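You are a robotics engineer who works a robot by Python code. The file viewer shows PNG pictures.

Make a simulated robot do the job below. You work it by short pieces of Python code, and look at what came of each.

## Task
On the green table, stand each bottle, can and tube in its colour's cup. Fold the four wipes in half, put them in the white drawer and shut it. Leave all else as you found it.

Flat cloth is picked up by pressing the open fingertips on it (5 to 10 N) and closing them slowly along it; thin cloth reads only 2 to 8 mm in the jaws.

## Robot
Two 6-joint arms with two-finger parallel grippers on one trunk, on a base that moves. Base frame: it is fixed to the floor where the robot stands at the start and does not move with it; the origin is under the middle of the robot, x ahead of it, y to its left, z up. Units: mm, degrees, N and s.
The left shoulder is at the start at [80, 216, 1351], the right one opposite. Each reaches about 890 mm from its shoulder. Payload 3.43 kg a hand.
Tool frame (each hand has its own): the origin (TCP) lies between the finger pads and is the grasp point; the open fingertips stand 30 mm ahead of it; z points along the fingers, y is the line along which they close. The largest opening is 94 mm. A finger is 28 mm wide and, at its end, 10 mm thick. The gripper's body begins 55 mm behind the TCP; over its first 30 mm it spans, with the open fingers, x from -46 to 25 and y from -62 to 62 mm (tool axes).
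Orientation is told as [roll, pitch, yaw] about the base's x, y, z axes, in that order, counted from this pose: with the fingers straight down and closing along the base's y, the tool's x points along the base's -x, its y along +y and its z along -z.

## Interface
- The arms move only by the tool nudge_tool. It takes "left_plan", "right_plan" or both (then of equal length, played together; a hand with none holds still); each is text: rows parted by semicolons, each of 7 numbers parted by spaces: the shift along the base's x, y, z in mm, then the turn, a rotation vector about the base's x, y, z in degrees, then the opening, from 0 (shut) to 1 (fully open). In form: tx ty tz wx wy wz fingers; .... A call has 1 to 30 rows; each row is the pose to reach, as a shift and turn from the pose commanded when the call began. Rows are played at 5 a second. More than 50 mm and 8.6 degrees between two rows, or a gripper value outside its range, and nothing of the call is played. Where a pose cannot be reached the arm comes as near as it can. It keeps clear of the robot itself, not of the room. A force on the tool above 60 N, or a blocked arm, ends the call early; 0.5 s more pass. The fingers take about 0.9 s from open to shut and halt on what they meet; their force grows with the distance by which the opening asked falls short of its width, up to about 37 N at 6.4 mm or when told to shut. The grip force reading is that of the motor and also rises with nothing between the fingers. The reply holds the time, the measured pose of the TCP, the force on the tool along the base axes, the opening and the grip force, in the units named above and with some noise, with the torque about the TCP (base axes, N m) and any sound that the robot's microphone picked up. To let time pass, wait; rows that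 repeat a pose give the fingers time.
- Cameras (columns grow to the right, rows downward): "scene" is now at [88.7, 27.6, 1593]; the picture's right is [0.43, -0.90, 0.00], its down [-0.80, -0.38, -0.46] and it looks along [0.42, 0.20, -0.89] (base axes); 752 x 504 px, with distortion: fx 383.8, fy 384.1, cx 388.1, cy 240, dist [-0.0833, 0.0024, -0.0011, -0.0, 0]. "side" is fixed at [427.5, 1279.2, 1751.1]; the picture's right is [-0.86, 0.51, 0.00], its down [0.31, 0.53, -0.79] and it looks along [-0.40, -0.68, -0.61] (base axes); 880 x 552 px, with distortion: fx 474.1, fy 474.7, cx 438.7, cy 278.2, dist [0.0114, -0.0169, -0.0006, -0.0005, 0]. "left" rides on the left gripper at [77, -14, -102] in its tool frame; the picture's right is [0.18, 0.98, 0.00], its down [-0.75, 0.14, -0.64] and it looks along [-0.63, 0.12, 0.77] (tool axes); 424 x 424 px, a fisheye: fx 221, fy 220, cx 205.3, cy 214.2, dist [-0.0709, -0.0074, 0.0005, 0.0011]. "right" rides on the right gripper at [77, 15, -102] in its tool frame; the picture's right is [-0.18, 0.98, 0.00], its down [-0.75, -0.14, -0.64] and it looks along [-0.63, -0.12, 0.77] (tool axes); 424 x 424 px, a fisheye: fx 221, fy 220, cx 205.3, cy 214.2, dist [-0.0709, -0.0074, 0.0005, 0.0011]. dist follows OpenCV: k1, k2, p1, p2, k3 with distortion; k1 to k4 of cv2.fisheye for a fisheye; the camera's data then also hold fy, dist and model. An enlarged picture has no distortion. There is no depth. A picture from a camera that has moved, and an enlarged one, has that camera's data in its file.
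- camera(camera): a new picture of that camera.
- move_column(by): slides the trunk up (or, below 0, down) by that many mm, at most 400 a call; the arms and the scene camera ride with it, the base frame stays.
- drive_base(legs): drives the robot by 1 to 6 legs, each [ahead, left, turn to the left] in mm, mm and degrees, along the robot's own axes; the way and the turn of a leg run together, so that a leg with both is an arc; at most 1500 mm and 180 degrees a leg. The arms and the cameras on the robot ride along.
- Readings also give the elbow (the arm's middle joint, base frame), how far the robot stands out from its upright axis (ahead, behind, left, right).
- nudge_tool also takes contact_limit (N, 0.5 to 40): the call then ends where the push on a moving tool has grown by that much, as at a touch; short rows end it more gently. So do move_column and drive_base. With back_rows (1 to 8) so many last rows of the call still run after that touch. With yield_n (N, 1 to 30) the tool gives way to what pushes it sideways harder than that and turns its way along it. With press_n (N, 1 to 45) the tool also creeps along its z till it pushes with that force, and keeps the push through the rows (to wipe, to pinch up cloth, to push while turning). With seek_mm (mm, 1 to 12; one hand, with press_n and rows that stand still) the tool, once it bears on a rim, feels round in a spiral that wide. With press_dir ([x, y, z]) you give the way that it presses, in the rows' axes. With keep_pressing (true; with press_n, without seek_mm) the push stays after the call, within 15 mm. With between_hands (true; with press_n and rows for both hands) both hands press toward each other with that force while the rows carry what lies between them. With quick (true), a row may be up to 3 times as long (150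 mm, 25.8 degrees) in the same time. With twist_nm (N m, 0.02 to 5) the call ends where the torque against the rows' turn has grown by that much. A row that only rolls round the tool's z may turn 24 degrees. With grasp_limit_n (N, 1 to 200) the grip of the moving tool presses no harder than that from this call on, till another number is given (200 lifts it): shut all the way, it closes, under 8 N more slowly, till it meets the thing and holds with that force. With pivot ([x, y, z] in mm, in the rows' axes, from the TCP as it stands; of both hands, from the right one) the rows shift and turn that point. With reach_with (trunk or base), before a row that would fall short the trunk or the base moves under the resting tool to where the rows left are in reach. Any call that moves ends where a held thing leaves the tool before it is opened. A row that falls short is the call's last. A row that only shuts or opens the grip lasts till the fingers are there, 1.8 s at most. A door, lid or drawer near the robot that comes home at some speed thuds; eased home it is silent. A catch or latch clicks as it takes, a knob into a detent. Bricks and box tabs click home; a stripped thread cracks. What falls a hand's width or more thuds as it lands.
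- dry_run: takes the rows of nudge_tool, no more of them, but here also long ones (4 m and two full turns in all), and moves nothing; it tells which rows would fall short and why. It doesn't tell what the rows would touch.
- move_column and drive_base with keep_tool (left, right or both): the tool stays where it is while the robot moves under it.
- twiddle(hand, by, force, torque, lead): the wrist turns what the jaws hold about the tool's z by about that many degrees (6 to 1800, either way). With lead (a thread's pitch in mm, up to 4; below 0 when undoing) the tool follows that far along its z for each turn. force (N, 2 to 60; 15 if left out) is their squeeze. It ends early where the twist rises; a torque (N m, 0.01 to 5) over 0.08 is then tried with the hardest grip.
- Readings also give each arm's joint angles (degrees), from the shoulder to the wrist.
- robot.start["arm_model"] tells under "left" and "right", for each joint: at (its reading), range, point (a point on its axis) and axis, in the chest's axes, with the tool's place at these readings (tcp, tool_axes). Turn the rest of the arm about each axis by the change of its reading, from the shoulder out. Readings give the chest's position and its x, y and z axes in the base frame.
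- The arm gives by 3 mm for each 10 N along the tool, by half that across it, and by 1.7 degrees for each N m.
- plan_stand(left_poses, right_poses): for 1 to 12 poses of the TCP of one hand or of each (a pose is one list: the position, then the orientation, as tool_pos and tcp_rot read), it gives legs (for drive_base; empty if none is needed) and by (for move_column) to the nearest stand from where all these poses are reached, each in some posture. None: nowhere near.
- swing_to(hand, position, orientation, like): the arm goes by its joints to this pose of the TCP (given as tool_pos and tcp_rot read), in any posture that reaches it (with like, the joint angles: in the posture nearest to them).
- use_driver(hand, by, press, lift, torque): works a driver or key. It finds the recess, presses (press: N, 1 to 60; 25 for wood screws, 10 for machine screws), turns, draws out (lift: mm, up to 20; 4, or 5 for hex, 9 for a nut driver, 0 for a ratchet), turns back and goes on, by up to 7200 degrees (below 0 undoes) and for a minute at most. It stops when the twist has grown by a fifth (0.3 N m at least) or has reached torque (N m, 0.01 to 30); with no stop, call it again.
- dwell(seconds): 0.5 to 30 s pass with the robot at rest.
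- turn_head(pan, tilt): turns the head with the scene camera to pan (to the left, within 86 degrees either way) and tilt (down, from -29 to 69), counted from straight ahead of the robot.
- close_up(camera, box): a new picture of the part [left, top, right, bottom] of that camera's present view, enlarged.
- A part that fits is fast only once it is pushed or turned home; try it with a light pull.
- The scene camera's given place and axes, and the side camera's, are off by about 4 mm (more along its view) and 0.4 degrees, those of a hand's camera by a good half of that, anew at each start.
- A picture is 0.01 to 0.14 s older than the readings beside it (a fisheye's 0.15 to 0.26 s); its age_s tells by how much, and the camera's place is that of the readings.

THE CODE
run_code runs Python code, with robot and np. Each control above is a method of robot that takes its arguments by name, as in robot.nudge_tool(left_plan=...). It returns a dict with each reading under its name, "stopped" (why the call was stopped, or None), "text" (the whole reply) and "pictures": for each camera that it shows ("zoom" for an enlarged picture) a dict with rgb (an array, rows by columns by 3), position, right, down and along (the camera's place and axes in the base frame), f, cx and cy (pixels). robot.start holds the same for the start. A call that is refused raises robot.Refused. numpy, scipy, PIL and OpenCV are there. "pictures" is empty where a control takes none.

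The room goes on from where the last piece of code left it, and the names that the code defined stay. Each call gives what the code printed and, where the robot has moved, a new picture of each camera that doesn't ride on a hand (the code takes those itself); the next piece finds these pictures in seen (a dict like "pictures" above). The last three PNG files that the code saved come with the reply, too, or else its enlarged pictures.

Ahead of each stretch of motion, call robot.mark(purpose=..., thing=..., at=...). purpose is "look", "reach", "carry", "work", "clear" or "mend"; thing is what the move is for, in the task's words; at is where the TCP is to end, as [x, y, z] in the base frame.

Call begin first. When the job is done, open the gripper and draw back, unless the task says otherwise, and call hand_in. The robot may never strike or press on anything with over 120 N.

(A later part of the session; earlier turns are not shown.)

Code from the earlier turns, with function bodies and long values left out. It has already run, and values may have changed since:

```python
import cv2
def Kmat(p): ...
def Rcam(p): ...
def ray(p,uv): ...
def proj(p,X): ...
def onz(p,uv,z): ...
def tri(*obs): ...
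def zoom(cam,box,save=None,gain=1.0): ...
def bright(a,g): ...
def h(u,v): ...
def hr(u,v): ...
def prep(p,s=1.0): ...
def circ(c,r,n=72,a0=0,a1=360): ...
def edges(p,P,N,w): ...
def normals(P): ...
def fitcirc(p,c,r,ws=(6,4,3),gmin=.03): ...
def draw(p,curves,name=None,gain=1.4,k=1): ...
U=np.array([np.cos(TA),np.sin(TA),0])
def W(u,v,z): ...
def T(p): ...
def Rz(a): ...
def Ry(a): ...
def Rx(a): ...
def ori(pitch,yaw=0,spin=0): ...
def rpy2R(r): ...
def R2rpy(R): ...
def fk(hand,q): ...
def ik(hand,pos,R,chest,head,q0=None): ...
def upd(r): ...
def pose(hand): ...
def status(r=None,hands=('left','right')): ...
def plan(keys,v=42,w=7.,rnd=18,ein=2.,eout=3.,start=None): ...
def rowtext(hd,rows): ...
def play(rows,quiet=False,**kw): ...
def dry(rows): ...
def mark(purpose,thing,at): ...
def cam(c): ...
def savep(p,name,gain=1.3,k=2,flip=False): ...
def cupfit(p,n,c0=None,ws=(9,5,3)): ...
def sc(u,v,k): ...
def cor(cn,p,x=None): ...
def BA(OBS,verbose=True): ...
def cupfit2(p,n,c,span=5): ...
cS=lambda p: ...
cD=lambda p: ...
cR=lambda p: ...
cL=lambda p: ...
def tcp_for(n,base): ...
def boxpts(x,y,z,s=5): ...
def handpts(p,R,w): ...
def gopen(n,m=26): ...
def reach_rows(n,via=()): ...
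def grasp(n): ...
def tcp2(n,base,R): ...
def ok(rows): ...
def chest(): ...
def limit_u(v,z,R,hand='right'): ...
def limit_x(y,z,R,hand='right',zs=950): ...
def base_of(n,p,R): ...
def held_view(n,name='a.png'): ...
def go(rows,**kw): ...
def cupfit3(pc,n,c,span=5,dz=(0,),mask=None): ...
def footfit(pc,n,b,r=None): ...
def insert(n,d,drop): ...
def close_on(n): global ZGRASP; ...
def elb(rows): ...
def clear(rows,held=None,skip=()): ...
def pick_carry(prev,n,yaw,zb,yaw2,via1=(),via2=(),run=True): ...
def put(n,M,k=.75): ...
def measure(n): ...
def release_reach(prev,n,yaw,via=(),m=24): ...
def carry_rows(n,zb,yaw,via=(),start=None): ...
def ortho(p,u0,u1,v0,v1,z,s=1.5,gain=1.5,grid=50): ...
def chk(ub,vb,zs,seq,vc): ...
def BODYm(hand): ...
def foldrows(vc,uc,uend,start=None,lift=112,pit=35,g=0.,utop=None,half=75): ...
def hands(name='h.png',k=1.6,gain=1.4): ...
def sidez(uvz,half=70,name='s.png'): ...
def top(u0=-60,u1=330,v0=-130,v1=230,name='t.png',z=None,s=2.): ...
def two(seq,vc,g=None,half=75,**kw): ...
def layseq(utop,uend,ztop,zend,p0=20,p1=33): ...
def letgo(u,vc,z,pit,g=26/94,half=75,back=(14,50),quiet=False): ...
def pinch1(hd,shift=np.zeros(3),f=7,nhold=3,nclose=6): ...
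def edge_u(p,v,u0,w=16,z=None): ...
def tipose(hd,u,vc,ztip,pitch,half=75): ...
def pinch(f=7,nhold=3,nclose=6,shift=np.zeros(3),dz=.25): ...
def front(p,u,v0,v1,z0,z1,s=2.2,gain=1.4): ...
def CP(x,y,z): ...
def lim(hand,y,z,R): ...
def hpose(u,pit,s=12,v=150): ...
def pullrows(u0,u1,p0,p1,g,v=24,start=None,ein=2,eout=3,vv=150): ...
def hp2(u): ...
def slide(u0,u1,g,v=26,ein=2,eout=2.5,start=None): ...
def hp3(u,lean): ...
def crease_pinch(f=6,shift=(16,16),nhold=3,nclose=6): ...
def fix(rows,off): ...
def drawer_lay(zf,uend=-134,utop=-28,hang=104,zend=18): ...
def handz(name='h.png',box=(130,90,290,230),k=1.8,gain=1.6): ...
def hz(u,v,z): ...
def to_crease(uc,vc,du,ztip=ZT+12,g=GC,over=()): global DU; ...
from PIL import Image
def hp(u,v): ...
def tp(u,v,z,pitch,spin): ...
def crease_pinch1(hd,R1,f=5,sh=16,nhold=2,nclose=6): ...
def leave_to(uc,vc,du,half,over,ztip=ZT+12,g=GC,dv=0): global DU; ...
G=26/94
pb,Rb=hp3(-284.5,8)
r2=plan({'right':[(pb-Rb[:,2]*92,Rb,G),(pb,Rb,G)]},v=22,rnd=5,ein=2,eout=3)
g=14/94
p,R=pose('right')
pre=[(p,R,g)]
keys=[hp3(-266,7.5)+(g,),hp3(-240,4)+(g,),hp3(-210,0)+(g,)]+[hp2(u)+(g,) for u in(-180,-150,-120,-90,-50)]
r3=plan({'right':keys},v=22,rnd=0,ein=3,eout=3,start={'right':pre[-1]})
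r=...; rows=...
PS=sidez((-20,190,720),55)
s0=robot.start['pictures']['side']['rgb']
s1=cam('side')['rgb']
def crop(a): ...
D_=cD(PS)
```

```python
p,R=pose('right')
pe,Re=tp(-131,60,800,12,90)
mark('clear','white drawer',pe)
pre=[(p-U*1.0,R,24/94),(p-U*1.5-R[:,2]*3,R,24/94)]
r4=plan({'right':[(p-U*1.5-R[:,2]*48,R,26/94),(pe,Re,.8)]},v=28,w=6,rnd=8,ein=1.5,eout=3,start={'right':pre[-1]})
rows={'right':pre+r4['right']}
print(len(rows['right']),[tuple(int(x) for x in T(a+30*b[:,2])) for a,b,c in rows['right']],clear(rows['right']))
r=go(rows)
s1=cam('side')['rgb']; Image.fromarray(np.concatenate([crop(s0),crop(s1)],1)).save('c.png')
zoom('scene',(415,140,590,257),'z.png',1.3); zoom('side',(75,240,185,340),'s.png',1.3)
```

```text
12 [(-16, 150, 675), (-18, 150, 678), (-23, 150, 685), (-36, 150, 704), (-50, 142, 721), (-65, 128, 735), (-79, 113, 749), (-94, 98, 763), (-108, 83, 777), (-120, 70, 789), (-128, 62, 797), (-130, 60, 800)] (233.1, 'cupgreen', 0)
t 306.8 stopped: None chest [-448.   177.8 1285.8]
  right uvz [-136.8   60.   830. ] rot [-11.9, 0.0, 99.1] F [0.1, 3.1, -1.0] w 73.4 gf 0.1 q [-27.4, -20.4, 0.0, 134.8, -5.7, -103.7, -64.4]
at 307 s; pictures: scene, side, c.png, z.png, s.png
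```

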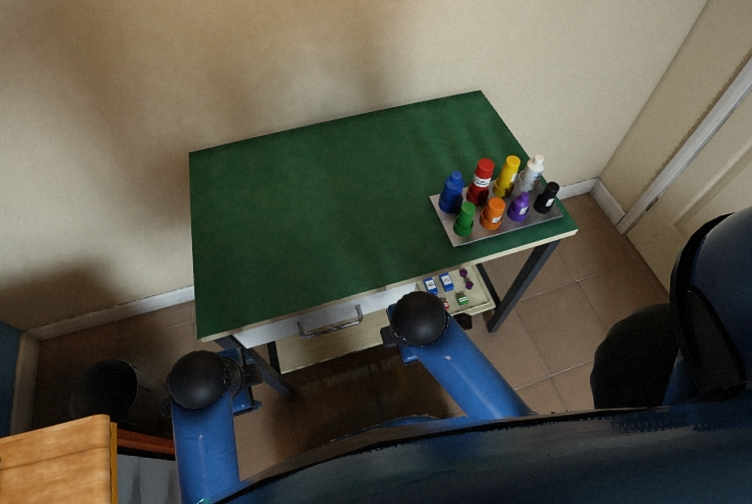

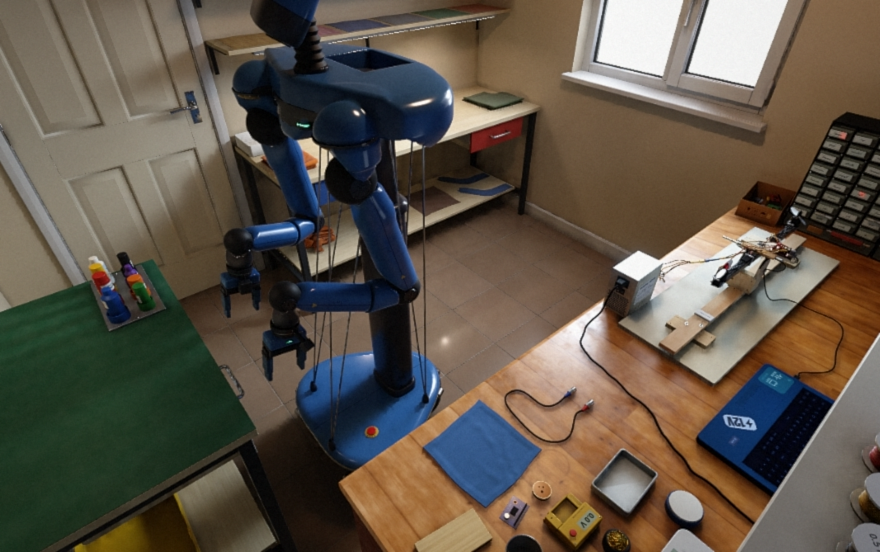

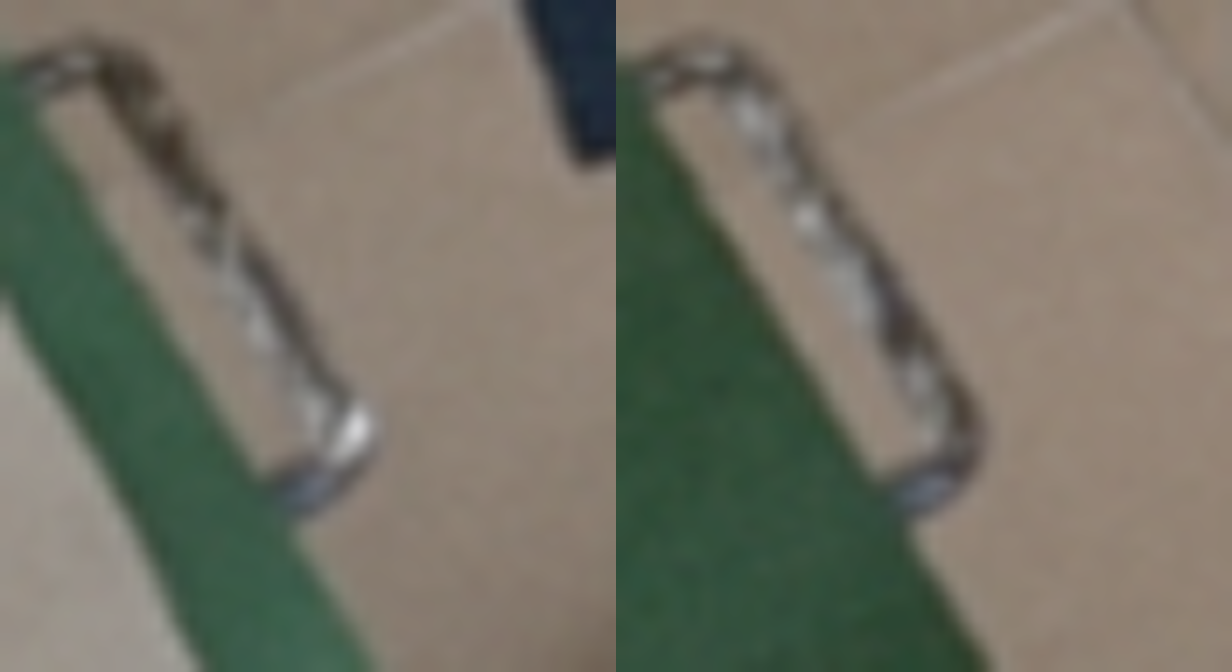

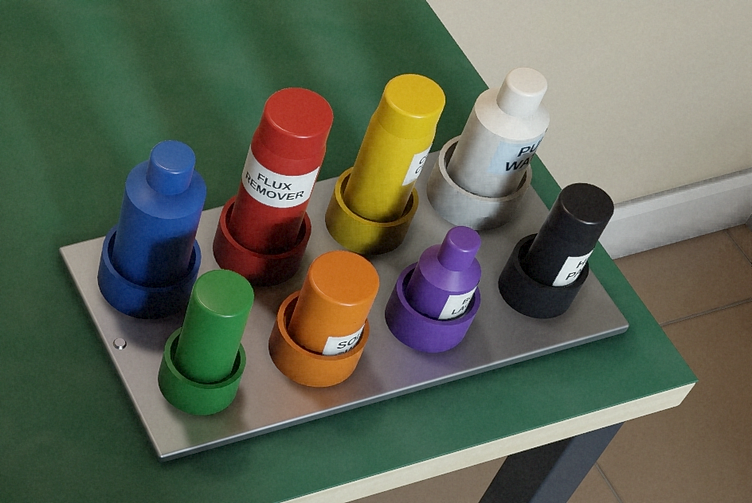

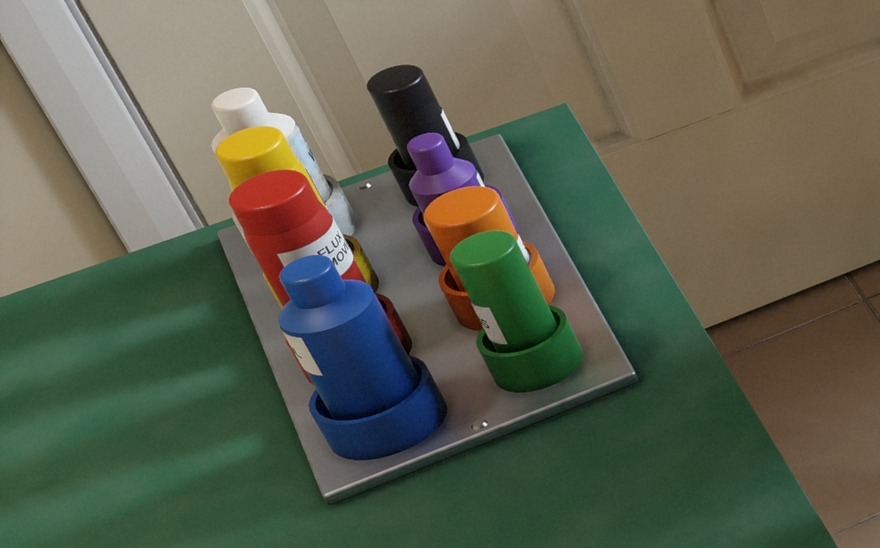

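```python
Image.fromarray(np.concatenate([bright(s0,1.3),bright(cam('side')['rgb'],1.3)],0)).save('c.png')
zoom('scene',(190,250,520,420),'z.png',1.7)
```

```text
at 307 s; pictures: c.png, z.png
```

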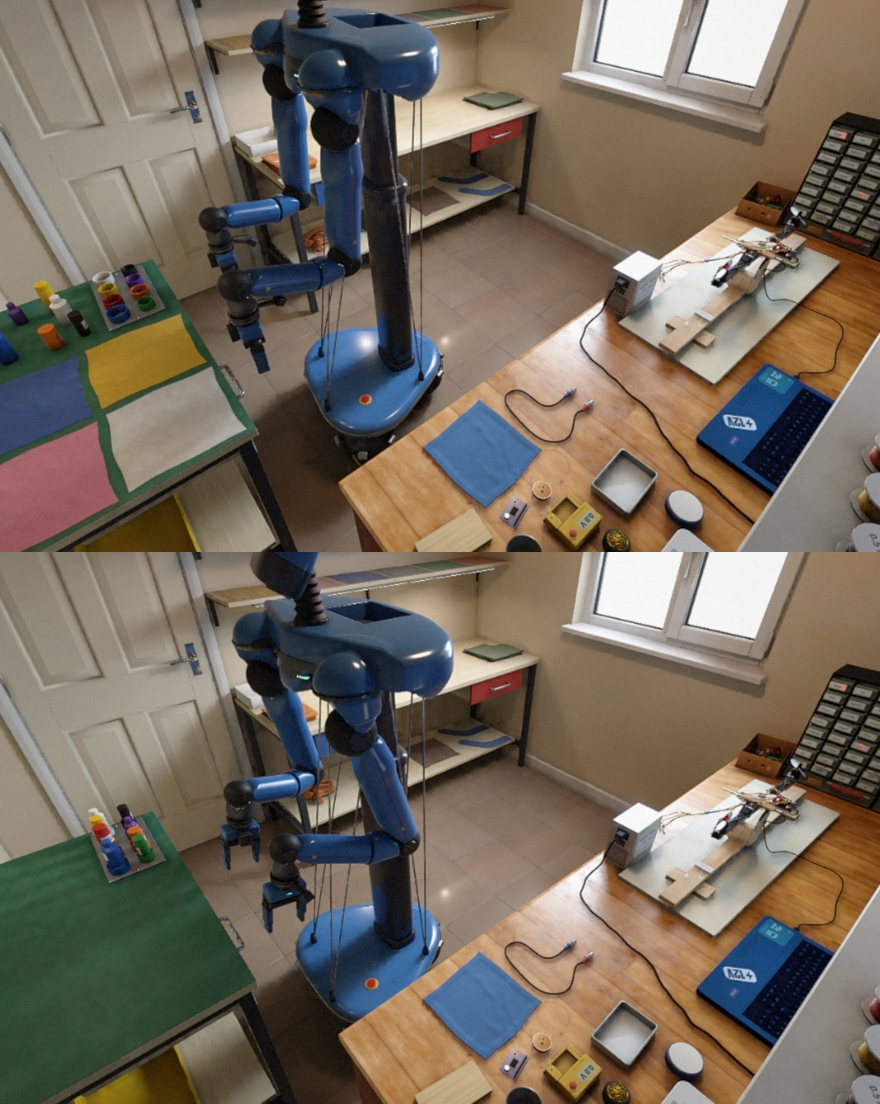

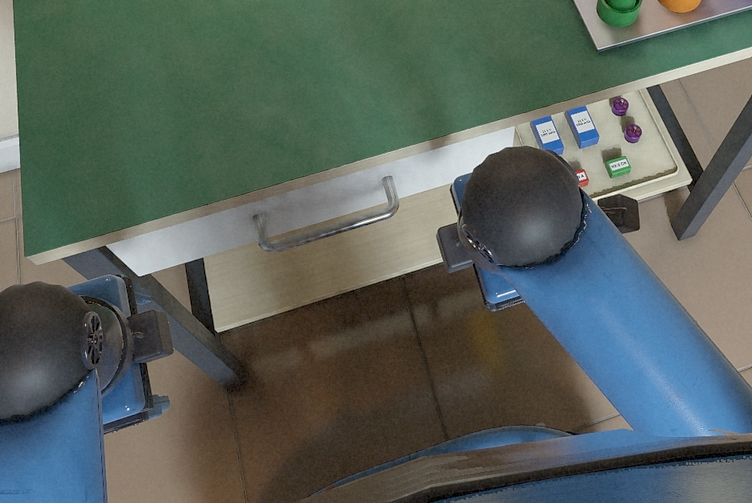

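Request:
hand_in()

```text
Handed in.
```

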